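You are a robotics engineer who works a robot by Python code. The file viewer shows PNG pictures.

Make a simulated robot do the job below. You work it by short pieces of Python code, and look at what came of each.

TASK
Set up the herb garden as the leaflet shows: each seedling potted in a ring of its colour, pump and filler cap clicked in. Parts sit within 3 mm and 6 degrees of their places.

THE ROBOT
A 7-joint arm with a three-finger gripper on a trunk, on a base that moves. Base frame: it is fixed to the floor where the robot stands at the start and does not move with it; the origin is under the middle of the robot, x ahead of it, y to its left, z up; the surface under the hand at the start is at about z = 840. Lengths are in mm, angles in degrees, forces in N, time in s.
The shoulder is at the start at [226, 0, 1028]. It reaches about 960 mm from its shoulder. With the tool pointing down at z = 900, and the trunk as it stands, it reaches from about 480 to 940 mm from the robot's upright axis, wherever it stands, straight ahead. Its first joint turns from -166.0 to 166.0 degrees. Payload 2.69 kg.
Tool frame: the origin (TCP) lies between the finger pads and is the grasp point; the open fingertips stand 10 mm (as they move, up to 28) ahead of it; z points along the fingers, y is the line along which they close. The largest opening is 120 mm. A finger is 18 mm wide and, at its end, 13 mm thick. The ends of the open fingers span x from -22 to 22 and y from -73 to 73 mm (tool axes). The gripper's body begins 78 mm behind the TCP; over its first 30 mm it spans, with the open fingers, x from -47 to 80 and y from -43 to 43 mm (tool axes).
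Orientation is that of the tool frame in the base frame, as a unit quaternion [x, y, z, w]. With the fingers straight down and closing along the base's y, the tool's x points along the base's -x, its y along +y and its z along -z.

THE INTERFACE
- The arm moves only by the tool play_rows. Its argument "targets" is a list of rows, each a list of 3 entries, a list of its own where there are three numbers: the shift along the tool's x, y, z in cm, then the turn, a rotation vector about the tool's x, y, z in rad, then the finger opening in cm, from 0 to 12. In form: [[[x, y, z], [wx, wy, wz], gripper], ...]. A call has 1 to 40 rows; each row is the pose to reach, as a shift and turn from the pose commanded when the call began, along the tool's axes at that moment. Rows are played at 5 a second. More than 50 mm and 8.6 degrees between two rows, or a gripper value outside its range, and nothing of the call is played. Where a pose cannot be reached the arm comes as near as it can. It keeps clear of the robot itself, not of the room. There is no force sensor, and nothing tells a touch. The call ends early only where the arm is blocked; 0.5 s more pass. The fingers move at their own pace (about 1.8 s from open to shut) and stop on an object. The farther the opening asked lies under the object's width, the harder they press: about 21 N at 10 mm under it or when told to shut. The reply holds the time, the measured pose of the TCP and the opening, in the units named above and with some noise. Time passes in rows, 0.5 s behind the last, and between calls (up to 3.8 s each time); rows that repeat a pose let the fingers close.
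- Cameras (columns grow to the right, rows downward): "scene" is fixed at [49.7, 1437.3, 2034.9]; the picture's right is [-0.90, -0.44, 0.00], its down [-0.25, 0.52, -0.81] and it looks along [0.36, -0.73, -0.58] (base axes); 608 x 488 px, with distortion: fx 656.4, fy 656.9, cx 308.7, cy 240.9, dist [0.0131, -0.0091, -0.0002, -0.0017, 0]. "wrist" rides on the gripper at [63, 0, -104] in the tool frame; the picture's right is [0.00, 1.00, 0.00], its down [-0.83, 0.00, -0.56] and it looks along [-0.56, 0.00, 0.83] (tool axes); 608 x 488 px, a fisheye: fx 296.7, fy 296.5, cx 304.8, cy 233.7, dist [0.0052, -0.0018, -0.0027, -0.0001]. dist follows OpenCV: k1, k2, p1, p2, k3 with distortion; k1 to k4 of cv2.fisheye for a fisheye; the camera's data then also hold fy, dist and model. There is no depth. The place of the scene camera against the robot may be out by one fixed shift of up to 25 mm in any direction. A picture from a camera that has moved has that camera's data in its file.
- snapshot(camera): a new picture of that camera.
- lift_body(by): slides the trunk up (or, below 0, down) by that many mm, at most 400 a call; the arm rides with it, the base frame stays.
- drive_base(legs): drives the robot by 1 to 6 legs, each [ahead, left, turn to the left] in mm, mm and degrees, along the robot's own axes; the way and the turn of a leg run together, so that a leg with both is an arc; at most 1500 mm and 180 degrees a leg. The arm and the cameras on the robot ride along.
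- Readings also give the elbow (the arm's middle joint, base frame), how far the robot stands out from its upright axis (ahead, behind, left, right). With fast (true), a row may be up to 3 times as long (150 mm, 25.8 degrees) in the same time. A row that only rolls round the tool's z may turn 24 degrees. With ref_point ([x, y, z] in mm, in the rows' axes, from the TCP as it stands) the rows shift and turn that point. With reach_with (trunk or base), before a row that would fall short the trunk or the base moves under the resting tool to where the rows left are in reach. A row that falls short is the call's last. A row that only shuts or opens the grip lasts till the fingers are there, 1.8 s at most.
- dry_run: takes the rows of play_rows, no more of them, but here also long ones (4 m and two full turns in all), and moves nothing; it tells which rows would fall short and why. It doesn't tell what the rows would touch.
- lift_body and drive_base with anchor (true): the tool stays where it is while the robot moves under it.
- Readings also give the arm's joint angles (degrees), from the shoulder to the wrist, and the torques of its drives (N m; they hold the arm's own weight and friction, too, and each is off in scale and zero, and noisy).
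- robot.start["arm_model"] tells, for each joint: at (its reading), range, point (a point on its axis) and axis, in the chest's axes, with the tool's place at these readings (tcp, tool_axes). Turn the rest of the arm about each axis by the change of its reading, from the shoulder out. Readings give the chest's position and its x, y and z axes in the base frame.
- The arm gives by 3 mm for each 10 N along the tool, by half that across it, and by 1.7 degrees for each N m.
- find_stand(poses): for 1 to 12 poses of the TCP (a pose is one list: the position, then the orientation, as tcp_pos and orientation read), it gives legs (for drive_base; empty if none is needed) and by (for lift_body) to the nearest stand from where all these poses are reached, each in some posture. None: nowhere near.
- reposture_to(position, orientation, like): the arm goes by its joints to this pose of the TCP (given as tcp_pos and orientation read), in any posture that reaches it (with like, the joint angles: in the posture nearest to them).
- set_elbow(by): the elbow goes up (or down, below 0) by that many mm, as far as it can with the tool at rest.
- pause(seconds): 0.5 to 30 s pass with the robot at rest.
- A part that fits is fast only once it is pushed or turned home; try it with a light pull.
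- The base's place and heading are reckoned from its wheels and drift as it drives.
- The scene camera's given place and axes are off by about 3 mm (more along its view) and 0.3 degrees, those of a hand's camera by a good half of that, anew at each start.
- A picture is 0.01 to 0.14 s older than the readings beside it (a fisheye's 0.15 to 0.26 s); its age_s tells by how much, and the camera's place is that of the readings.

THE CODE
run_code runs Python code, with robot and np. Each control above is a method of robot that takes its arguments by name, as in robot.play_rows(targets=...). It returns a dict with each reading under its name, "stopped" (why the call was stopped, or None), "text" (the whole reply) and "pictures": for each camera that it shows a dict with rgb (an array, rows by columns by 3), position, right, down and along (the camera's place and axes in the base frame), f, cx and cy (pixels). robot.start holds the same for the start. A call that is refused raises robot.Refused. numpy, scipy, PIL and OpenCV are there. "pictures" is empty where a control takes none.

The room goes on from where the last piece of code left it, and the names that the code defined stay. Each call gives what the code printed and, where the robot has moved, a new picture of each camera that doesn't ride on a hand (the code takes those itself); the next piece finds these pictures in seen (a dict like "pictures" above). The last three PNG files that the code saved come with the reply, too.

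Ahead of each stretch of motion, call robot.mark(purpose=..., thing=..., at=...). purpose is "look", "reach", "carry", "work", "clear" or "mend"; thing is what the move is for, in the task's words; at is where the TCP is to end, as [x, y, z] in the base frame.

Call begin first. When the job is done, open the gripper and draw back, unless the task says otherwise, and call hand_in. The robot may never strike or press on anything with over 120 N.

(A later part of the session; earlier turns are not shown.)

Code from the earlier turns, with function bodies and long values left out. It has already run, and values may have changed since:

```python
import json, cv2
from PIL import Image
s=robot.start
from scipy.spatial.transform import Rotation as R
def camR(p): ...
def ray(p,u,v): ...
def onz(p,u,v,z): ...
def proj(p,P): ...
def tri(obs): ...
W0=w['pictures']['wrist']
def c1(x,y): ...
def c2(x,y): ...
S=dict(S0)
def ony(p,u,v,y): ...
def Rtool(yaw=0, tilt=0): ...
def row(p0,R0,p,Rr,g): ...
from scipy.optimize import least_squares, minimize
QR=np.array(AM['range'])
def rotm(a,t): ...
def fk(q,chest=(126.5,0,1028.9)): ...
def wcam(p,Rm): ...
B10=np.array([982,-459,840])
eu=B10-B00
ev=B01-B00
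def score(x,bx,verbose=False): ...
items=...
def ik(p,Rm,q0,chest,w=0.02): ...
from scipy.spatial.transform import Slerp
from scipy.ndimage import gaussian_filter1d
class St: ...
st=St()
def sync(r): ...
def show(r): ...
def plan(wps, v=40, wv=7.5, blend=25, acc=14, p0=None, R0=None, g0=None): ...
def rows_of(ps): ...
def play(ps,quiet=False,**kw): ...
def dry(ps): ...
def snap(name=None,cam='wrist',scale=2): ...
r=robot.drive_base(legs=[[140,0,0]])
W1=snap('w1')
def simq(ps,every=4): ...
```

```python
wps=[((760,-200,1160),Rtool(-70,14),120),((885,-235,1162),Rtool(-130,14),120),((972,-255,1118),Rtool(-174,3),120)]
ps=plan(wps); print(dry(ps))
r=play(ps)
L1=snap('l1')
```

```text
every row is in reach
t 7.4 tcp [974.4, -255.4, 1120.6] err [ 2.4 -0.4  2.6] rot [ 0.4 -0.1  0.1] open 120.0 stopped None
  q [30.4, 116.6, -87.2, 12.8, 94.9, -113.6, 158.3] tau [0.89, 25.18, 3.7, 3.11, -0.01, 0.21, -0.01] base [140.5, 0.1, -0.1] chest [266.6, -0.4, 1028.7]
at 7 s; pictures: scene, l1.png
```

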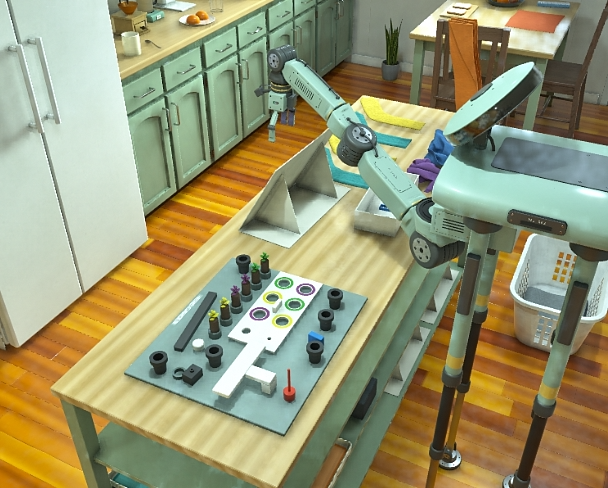

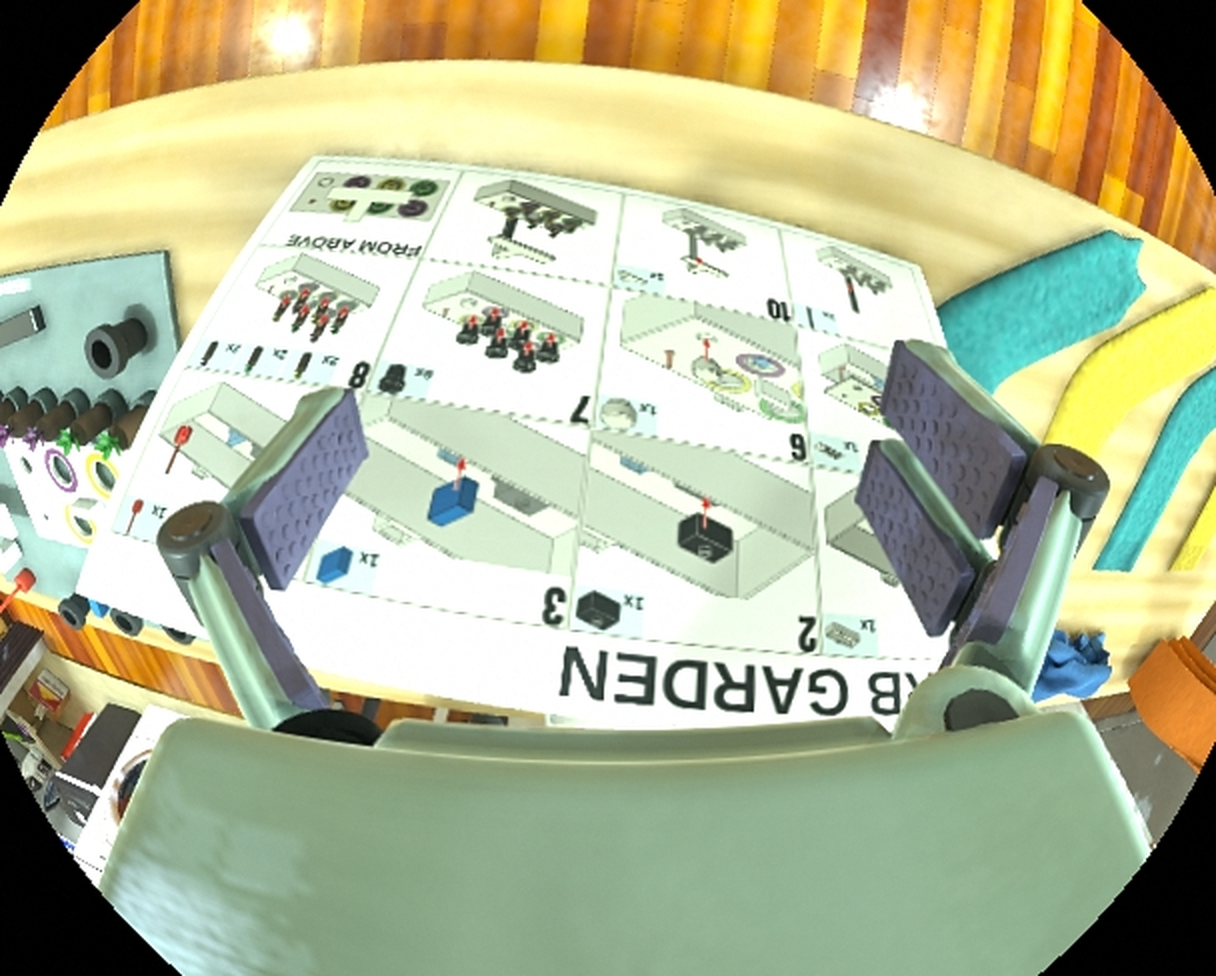

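```python
def avg(n=6,cam='wrist'):
    ps_=[robot.snapshot(camera=cam)['pictures'][cam] for i in range(n)]
    d=dict(ps_[-1]); d['rgb']=np.mean([p['rgb'].astype(float) for p in ps_],0).round().astype(np.uint8)
    for k in ('position','right','down','along'): d[k]=np.mean([p[k] for p in ps_],0)
    return d
L1=avg(8)
def rect(p,O,ex,ey,w,h,sc=3,interp=cv2.INTER_CUBIC):
    a,b=np.meshgrid(np.arange(int(w*sc))/sc,np.arange(int(h*sc))/sc)
    P=np.array(O)+a.reshape(-1,1)*np.array(ex)+b.reshape(-1,1)*np.array(ey)
    uv=proj(p,P).astype(np.float32)
    return cv2.remap(p['rgb'],uv[:,0].reshape(a.shape),uv[:,1].reshape(a.shape),interp)
ex=-eu/np.linalg.norm(eu); ey=-ev/np.linalg.norm(ev)
O=B10+ev-15*ex-15*ey
im=rect(L1,O,ex,ey,450,330,3.4); Image.fromarray(im).save('a.png')
im=rect(L1,O+ey*120+ex*0,ex,ey,240,210,6); Image.fromarray(im).save('b.png')
im=rect(L1,O+ey*120+ex*210,ex,ey,240,210,6); Image.fromarray(im).save('c.png')
print(robot.snapshot(camera='wrist')['text'])
```

```text
taken
at 7 s; pictures: a.png, b.png, c.png
```

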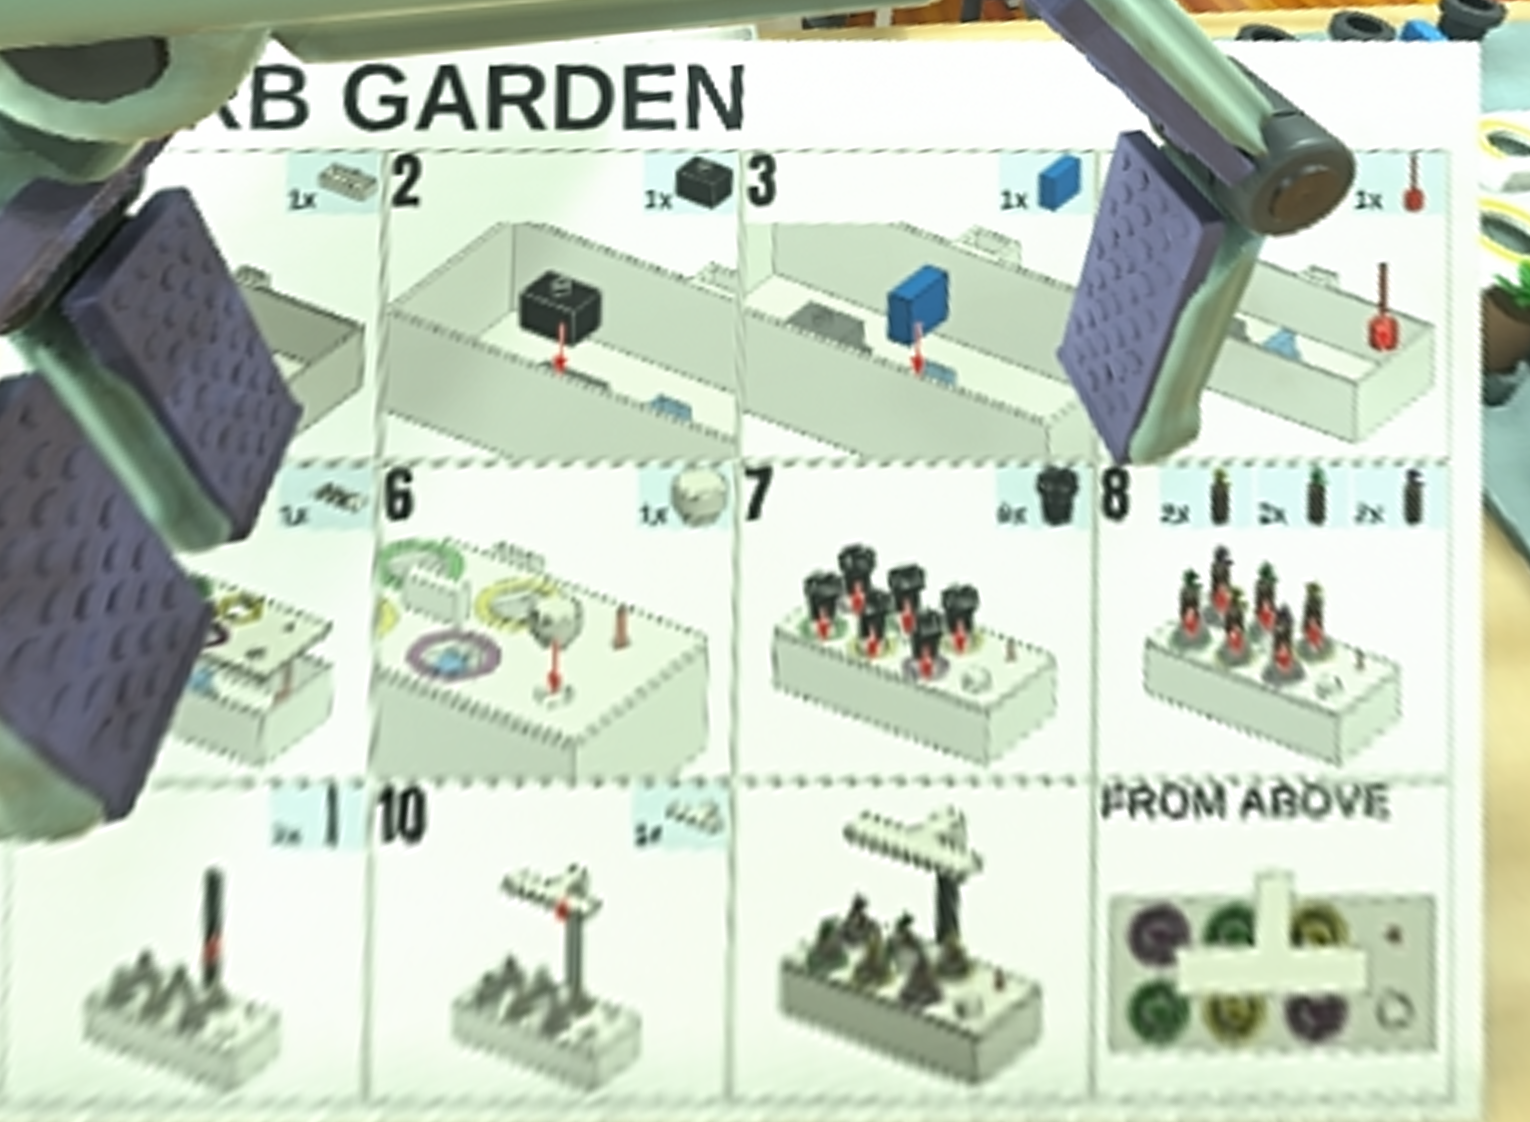

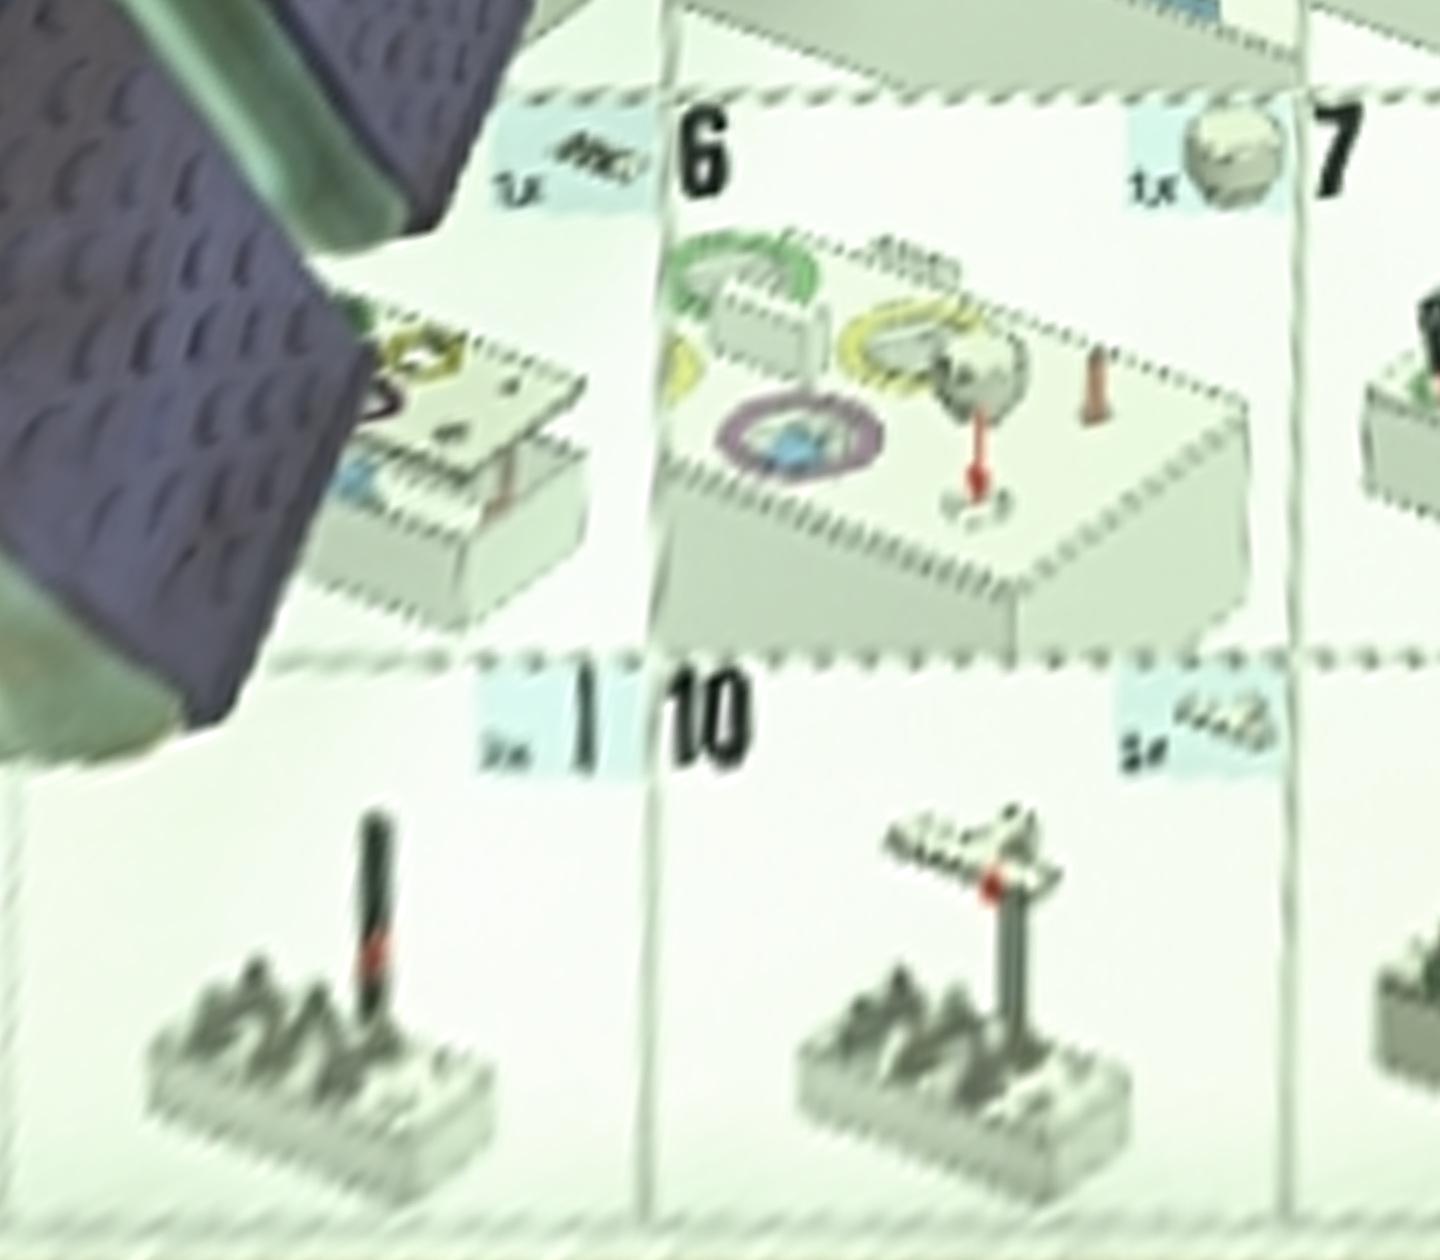

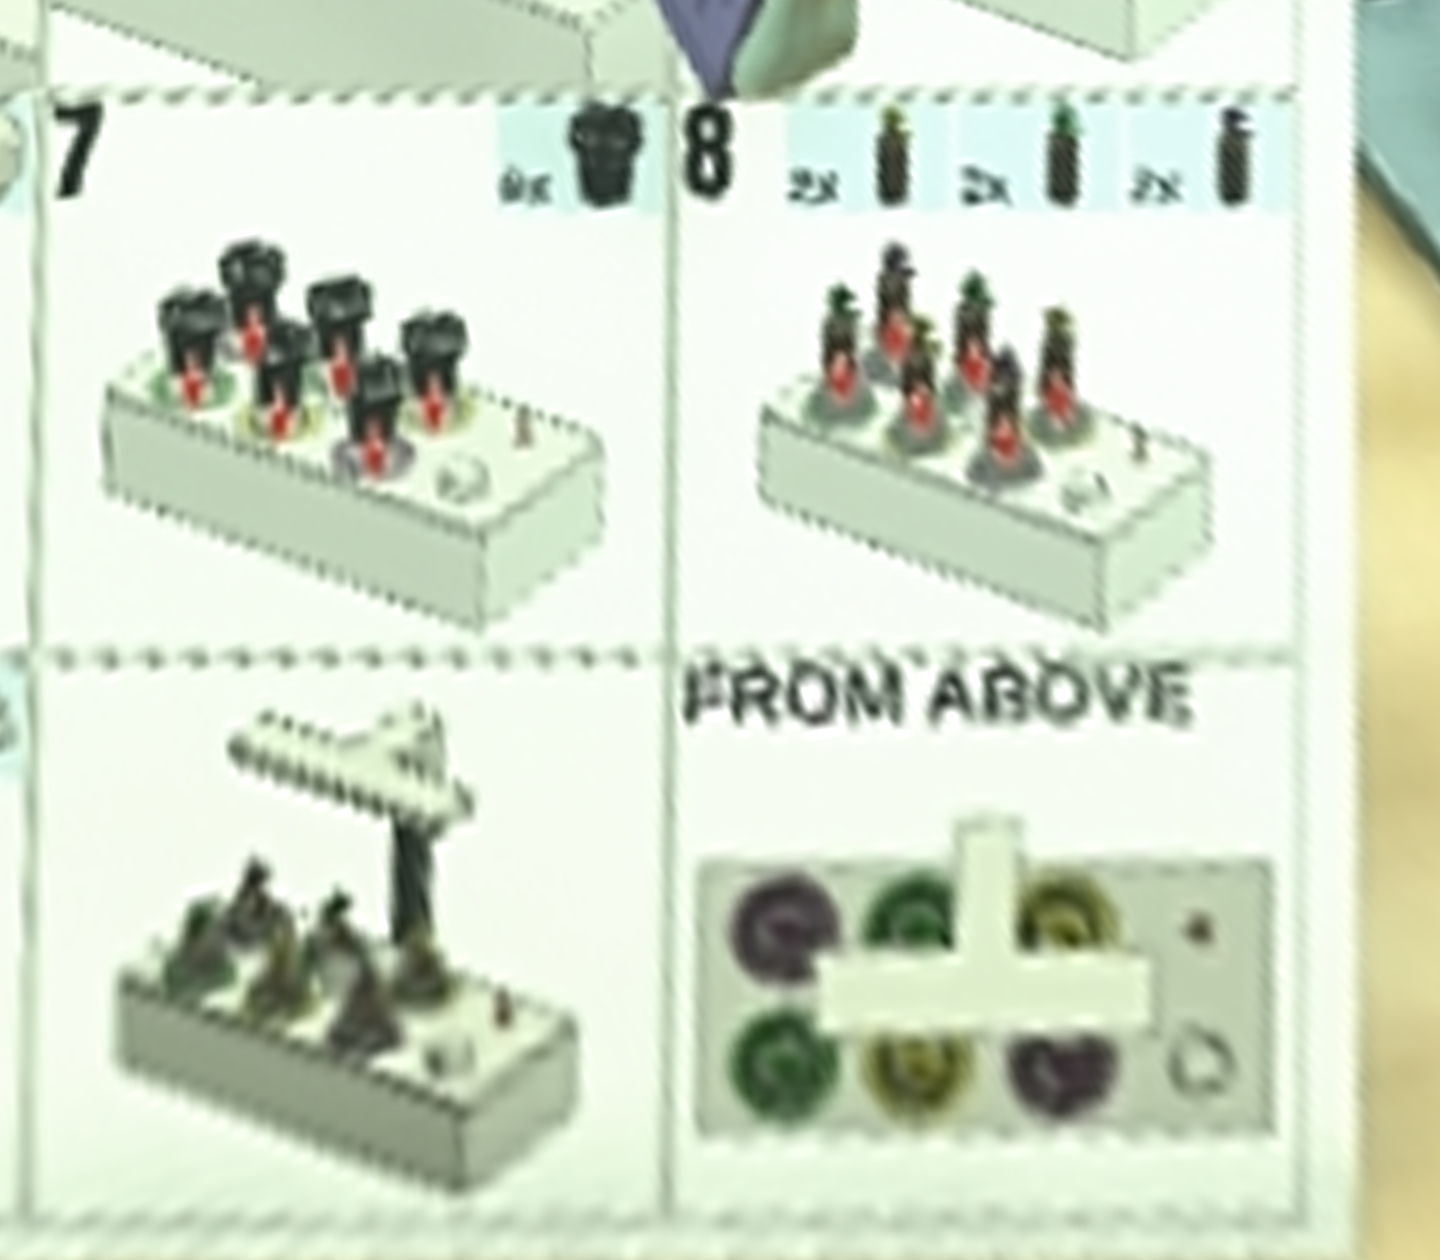

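```python
def crop(p,u0,v0,w,h,sc,name,marks=None,grid=10):
    im=cv2.resize(p['rgb'][v0:v0+h,u0:u0+w],None,fx=sc,fy=sc,interpolation=cv2.INTER_CUBIC).copy()
    if grid:
        for u in range((u0//grid+1)*grid,u0+w,grid):
            x=int((u-u0+.5)*sc); cv2.line(im,(x,0),(x,8),(255,0,0),1)
            if u%(2*grid)==0: cv2.putText(im,str(u),(x-14,22),0,.45,(255,0,0),1)
        for v in range((v0//grid+1)*grid,v0+h,grid):
            y=int((v-v0+.5)*sc); cv2.line(im,(0,y),(8,y),(255,0,0),1)
            if v%(2*grid)==0: cv2.putText(im,str(v),(10,y+5),0,.45,(255,0,0),1)
    if marks is not None:
        for P in marks:
            uv=(proj(p,P)-[u0-.5,v0-.5])*sc
            if len(uv)==1: cv2.drawMarker(im,tuple(int(a) for a in uv[0]),(255,0,255),0,12,1)
            else: cv2.polylines(im,[np.round((uv-.5)*16).astype(np.int32)],False,(255,0,255),1,cv2.LINE_AA,4)
    Image.fromarray(im).save(name+'.png')
S2=avg(8,'scene'); S2['position']=S['position']
crop(W1,10,40,270,190,5,'a')
crop(S2,345,155,85,90,12,'b')
crop(W0,40,155,240,150,6,'c')
```

```text
at 7 s; pictures: a.png, b.png, c.png
```

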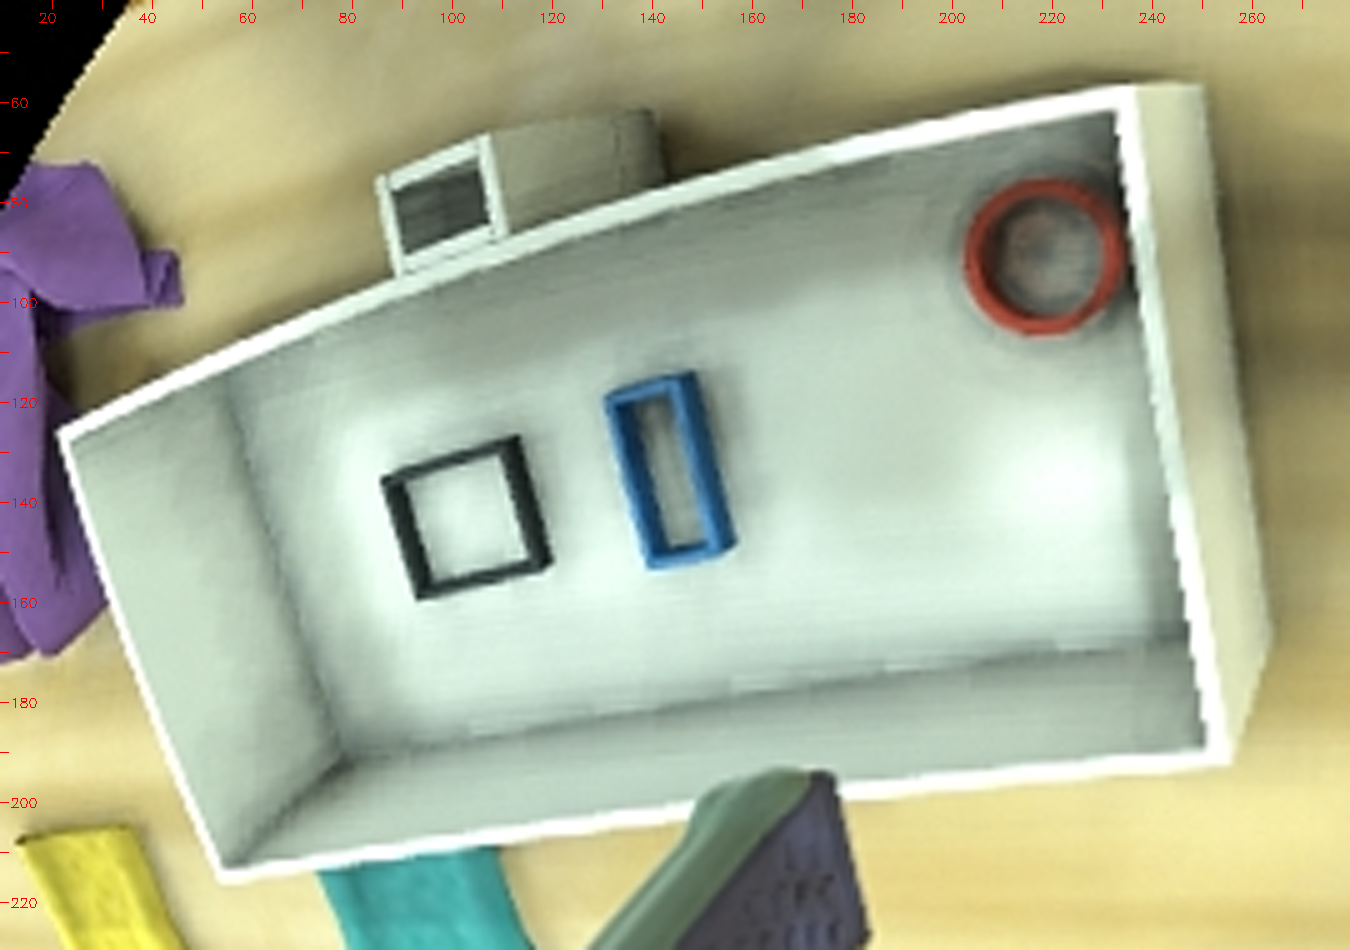

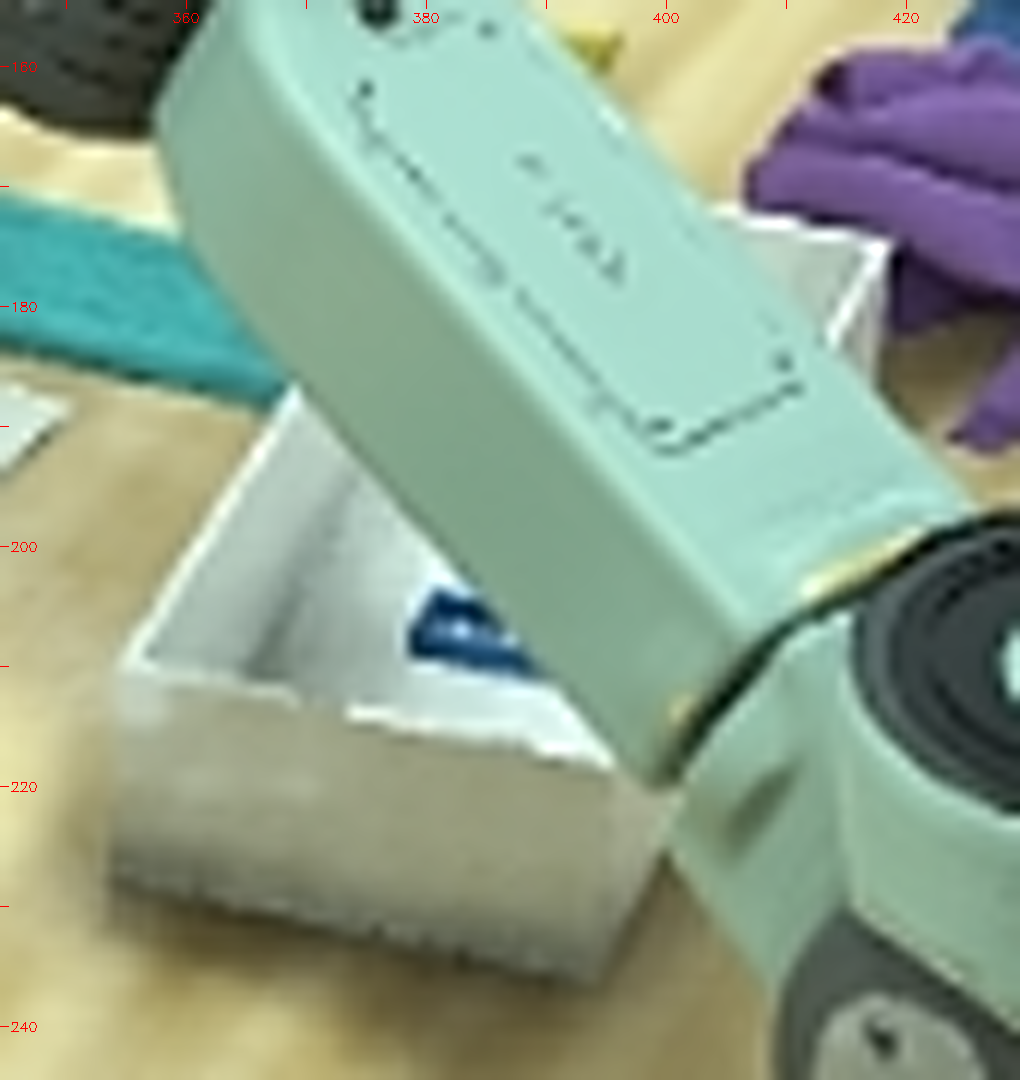

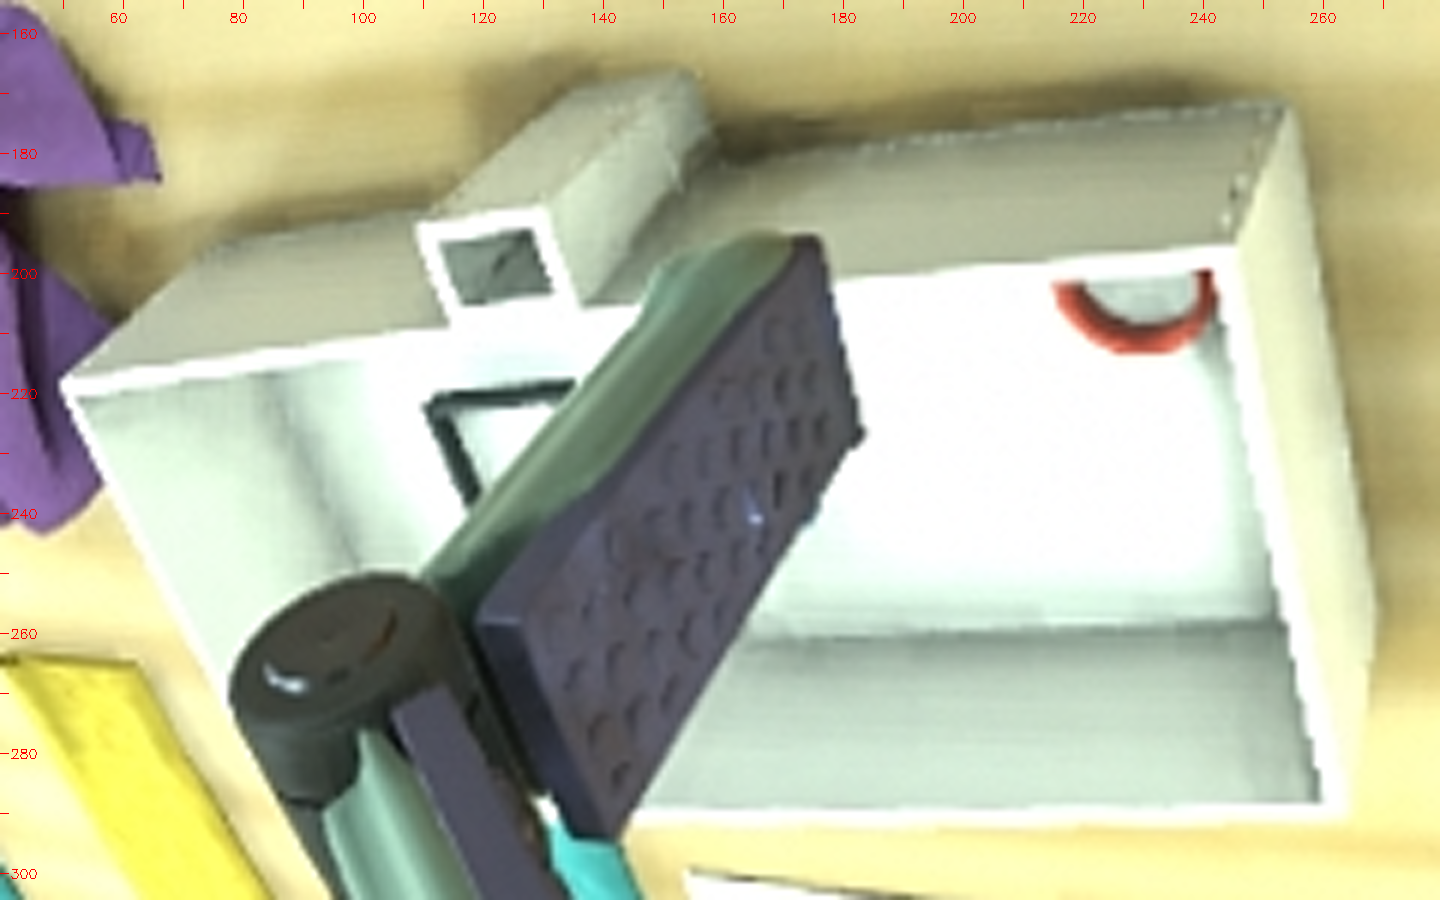

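```python
def cc(u0,v0,sc): return lambda x,y:(u0+x/sc-.5,v0+y/sc-.5)
a=cc(10,40,5); b=cc(40,155,6)
for n,(p1,p0) in dict(rimNL=((1134,86),(1240,243)),rimFL=((1232,763),(1345,818)),rimNR=((57,430),(60,381)),sock1=((376,180),(416,226)),sock2=((490,133),(546,206)),botNL=((1201,84),(1288,101)),floorFL=((1190,636),(1283,620)),frame=((382,478),(422,403))).items():
    print(n,tri([(W1,*a(*p1)),(W0,*b(*p0))]))
print('rimFR',onz(W1,*a(222,884),920))
for n,xy in dict(fr=[(382,478),(517,436),(545,565),(417,600)],bl=[(604,398),(688,372),(722,552),(648,570)],red=[(1042,257),(964,262),(1122,250),(1040,180),(1045,336)]).items(): print(n,[onz(W1,*a(*q),851) for q in xy])
print('sock',[onz(W1,*a(*q),935) for q in [(392,194),(478,155),(490,226),(402,262)]])
```

```text
rimNL (array([ 560.6, -239. ,  900.4]), [array([ 0.6, -0. ]), array([-0.5,  0.1])])
rimFL (array([ 697.7, -229.3,  903. ]), [array([-0.6,  0. ]), array([ 0.5, -0. ])])
rimNR (array([ 582.4, -543.7,  902.9]), [array([ 0.2, -0.1]), array([-0.2,  0.1])])
sock1 (array([ 549.8, -410.2,  902.1]), [array([ 0.1, -0. ]), array([-0.1,  0. ])])
sock2 (array([ 547.1, -376.2,  902.7]), [array([ 0.4, -0.1]), array([-0.3,  0.1])])
botNL (array([ 560.3, -239.5,  834.1]), [array([-0.5,  0. ]), array([ 0.4, -0. ])])
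floorFL (array([ 693.6, -250.2,  838.9]), [array([-1.5,  0.1]), array([ 1.2, -0.1])])
frame (array([ 628.7, -479.8,  840.2]), [array([0., 0.]), array([ 0., -0.])])
rimFR [ 711.1 -511.4  920. ]
fr [array([ 626.6, -470.2,  851. ]), array([ 622.4, -420.2,  851. ]), array([ 657.9, -420. ,  851. ]), array([ 662.7, -468.1,  851. ])]
bl [array([ 616.5, -390.9,  851. ]), array([ 613.4, -365.4,  851. ]), array([ 660. , -364.6,  851. ]), array([ 662.7, -387.6,  851. ])]
red [array([ 596.6, -273.2,  851. ]), array([ 595.9, -291.4,  851. ]), array([ 596.4, -255. ,  851. ]), array([ 579. , -272.4,  851. ]), array([ 614.7, -274. ,  851. ])]
sock [array([ 555.2, -379. ,  935. ]), array([ 552.7, -356.8,  935. ]), array([ 566.6, -356.2,  935. ]), array([ 568.9, -379. ,  935. ])]
at 7 s; pictures: none, as the robot has not moved
```

```python
robot.mark(purpose='reach',thing='pump',at=[790,548,880])
r=robot.drive_base(legs=[[-48,120,0]]); sync(r); show(r)
wps=[((925,-40,1142),Rtool(-150,8),120),((880,90,1135),Rtool(-100,6),120),((790,270,1070),Rtool(-50,0),120)]
ps=plan(wps,v=45,wv=8); simq(ps); print(dry(ps))
```

```text
t 9.2 tcp [925.6, -137.1, 1119.4] err [0. 0. 0.] rot [0. 0. 0.] open 120.0 stopped None
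  q [30.5, 116.6, -87.2, 13.1, 94.9, -113.6, 158.4] tau [0.47, 24.75, 4.09, 2.79, 0.06, 0.13, 0.02] base [91.0, 119.7, 0.2] chest [218.1, 118.3, 1028.5]
0 [ 925.5 -127.3 1121.7] [  34.1  116.7  -85.3   20.6   96.7 -113.   160.8] 0.0
4 [ 919.3  -23.6 1141.1] [  42.8  117.6  -76.5   50.5  102.7 -109.5  157.5] 0.0
8 [ 890.8   58.8 1136.7] [  42.9  116.9  -72.1   64.2  105.4 -110.6  140.8] 0.0
12 [ 844.8  160.4 1109.6] [  39.4  114.   -68.8   78.4  108.8 -111.   127.6] 0.0
16 [ 794.4  261.2 1073.2] [  30.9  110.8  -68.7   87.3  111.  -110.7  116.7] 0.0
17 [ 790.  270. 1070.] [  29.9  110.5  -68.8   87.8  111.1 -110.6  115.6] 0.0
every row is in reach
at 9 s; pictures: scene
```

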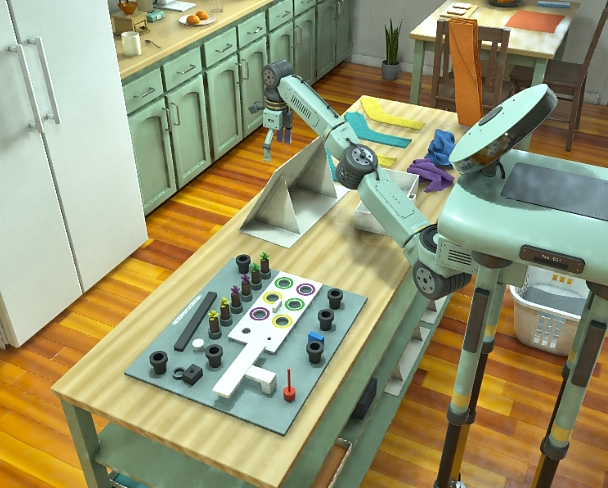

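```python
r=play(ps)
V={}
def view(name,n=4,save=True):
    d=avg(n); d['tcp']=np.array(st.r['tcp_pos']); d['quat']=np.array(st.r['orientation']); d['cmd']=(st.p.copy(),st.R); d['open']=st.r['opening']; V[name]=d
    if save: Image.fromarray(d['rgb']).resize((1216,976),Image.BICUBIC).save('v.png')
    return d
d=view('m1')
x=robot.snapshot(camera='wrist'); print({k:v for k,v in x.items() if k!='pictures'})
for i in range(4):
    x=robot.snapshot(camera='wrist')['pictures']['wrist']; print(list(x['position']),list(x['along']),x['age_s'])
```

```text
t 13.3 tcp [789.2, 271.0, 1069.9] err [-0.8  1.  -0.1] rot [ 0.2 -0.1  0.1] open 120.0 stopped None
  q [29.9, 110.4, -68.6, 88.2, 111.0, -110.5, 115.9] tau [0.77, 17.16, 10.55, 0.71, 0.15, 0.19, 0.05] base [90.9, 120.1, 0.2] chest [218.1, 118.5, 1029.0]
{'stopped': None, 'text': 'taken', 'taken': ''}
[np.float64(749.1), np.float64(319.1), np.float64(1173.8)] [np.float64(0.3626), np.float64(-0.4223), np.float64(-0.8308)] 0.212
[np.float64(749.1), np.float64(319.1), np.float64(1173.8)] [np.float64(0.3626), np.float64(-0.4223), np.float64(-0.8308)] 0.212
[np.float64(749.1), np.float64(319.1), np.float64(1173.8)] [np.float64(0.3626), np.float64(-0.4223), np.float64(-0.8308)] 0.212
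[np.float64(749.1), np.float64(319.1), np.float64(1173.8)] [np.float64(0.3626), np.float64(-0.4223), np.float64(-0.8308)] 0.212
at 13 s; pictures: scene, v.png
```

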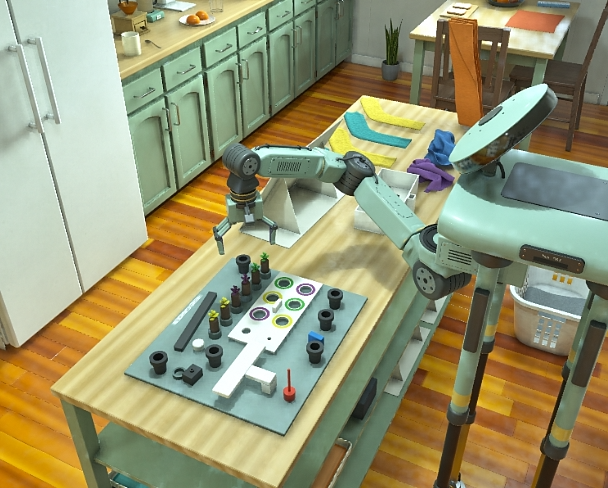

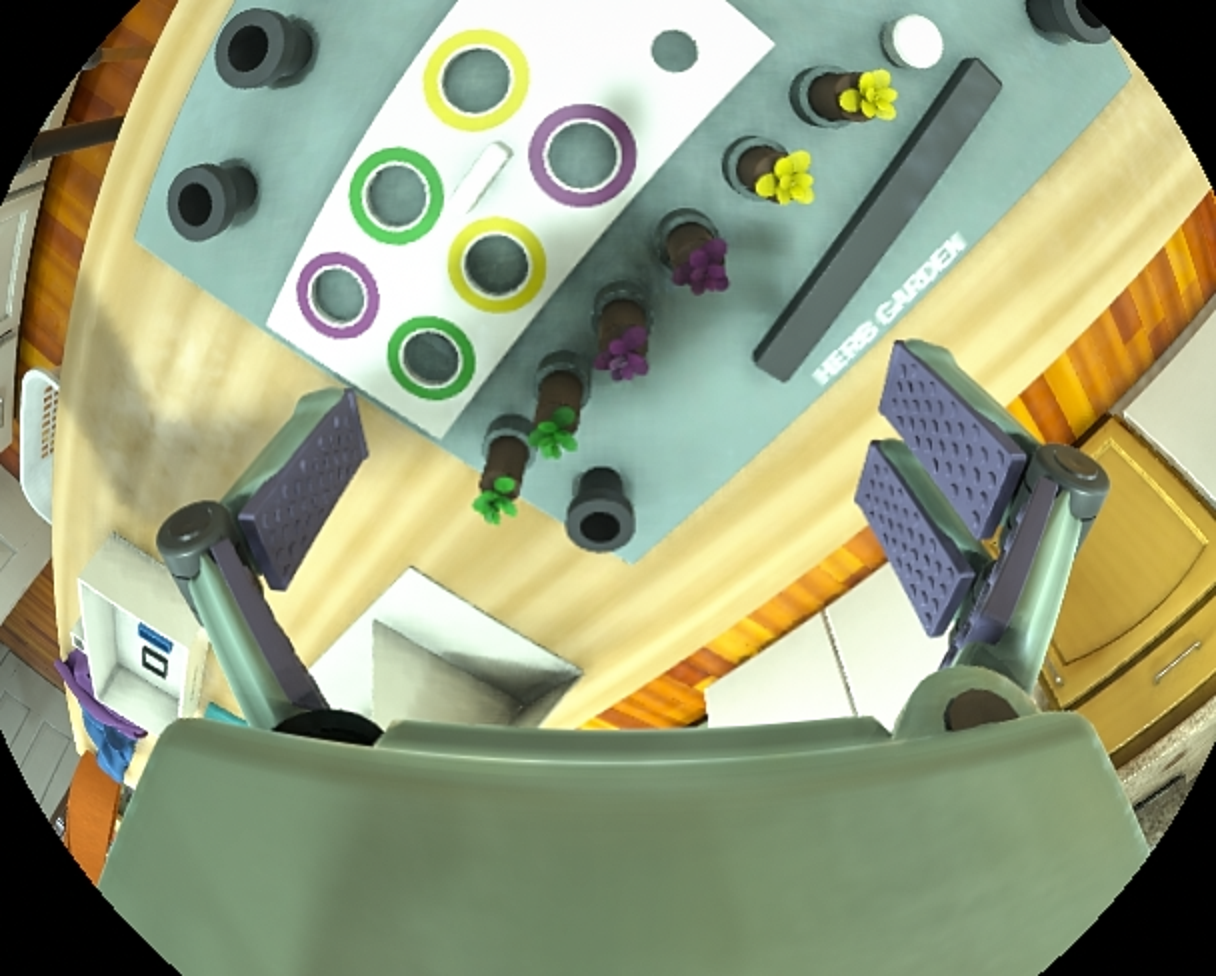

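```python
ps=plan([((785,520,1000),Rtool(0),100)],v=45,wv=8); print(dry(ps))
r=play(ps); d=view('m2')
a_=robot.snapshot(camera='wrist')['pictures']['wrist']['rgb'].astype(int); b_=robot.snapshot(camera='wrist')['pictures']['wrist']['rgb'].astype(int); print(np.abs(a_-b_).mean())
```

```text
every row is in reach
t 15.6 tcp [783.7, 521.0, 999.5] err [-1.3  1.  -0.5] rot [-0.2  0.2  0.1] open 100.4 stopped None
  q [-8.0, 105.8, -80.0, 63.0, 100.2, -106.0, 73.8] tau [1.05, 22.37, 10.1, 1.98, 0.01, 0.11, 0.05] base [90.9, 120.1, 0.2] chest [218.6, 117.2, 1026.0]
0.945266438380788
at 16 s; pictures: scene, v.png
```

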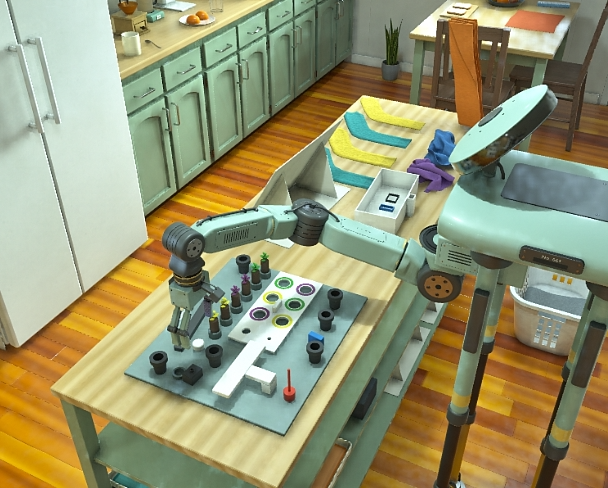

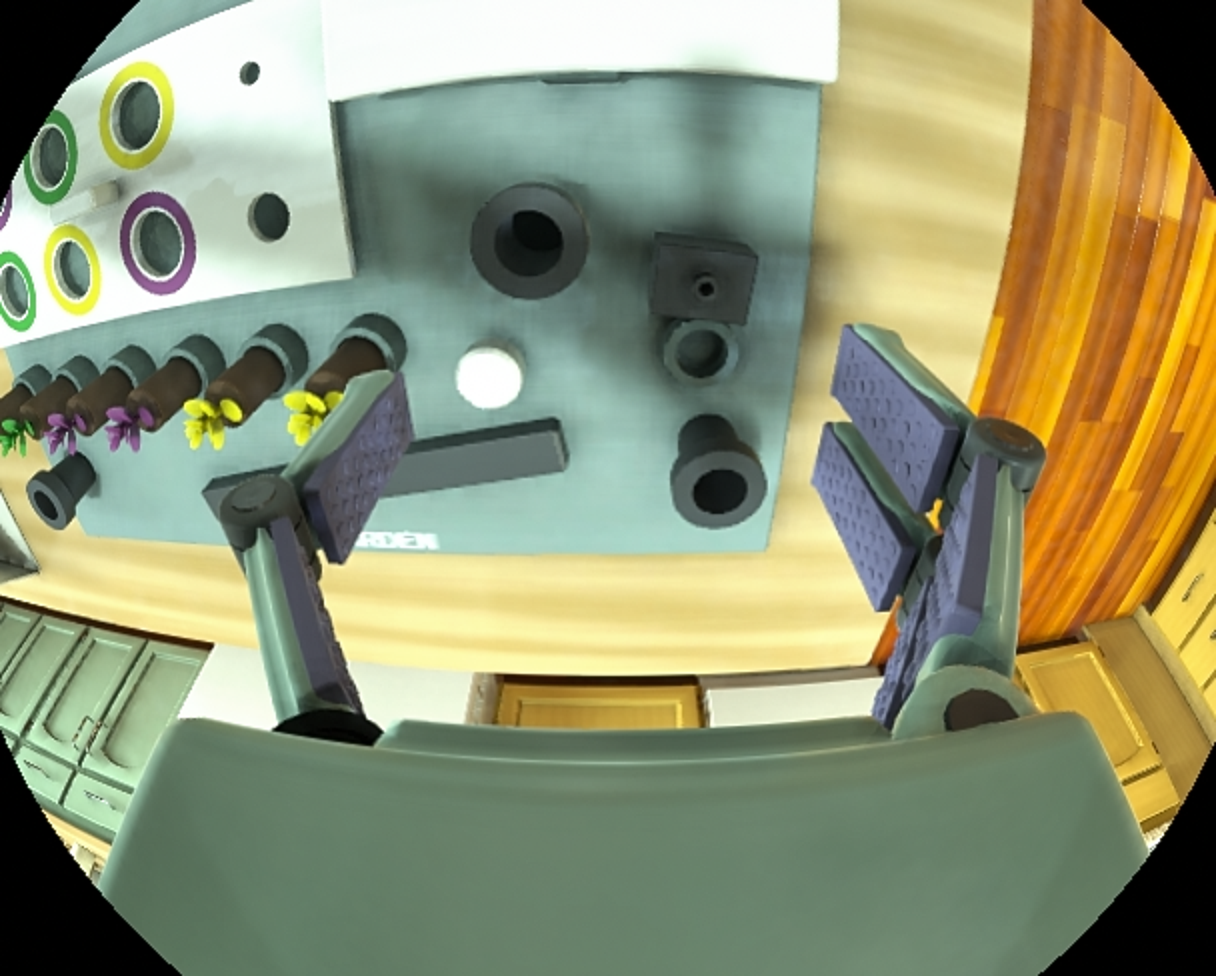

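```python
crop(V['m2'],220,70,190,200,6,'a')
crop(V['m2'],0,0,230,270,5,'b')
crop(V['m1'],300,0,270,210,5,'c')
```

```text
at 16 s; pictures: a.png, b.png, c.png
```

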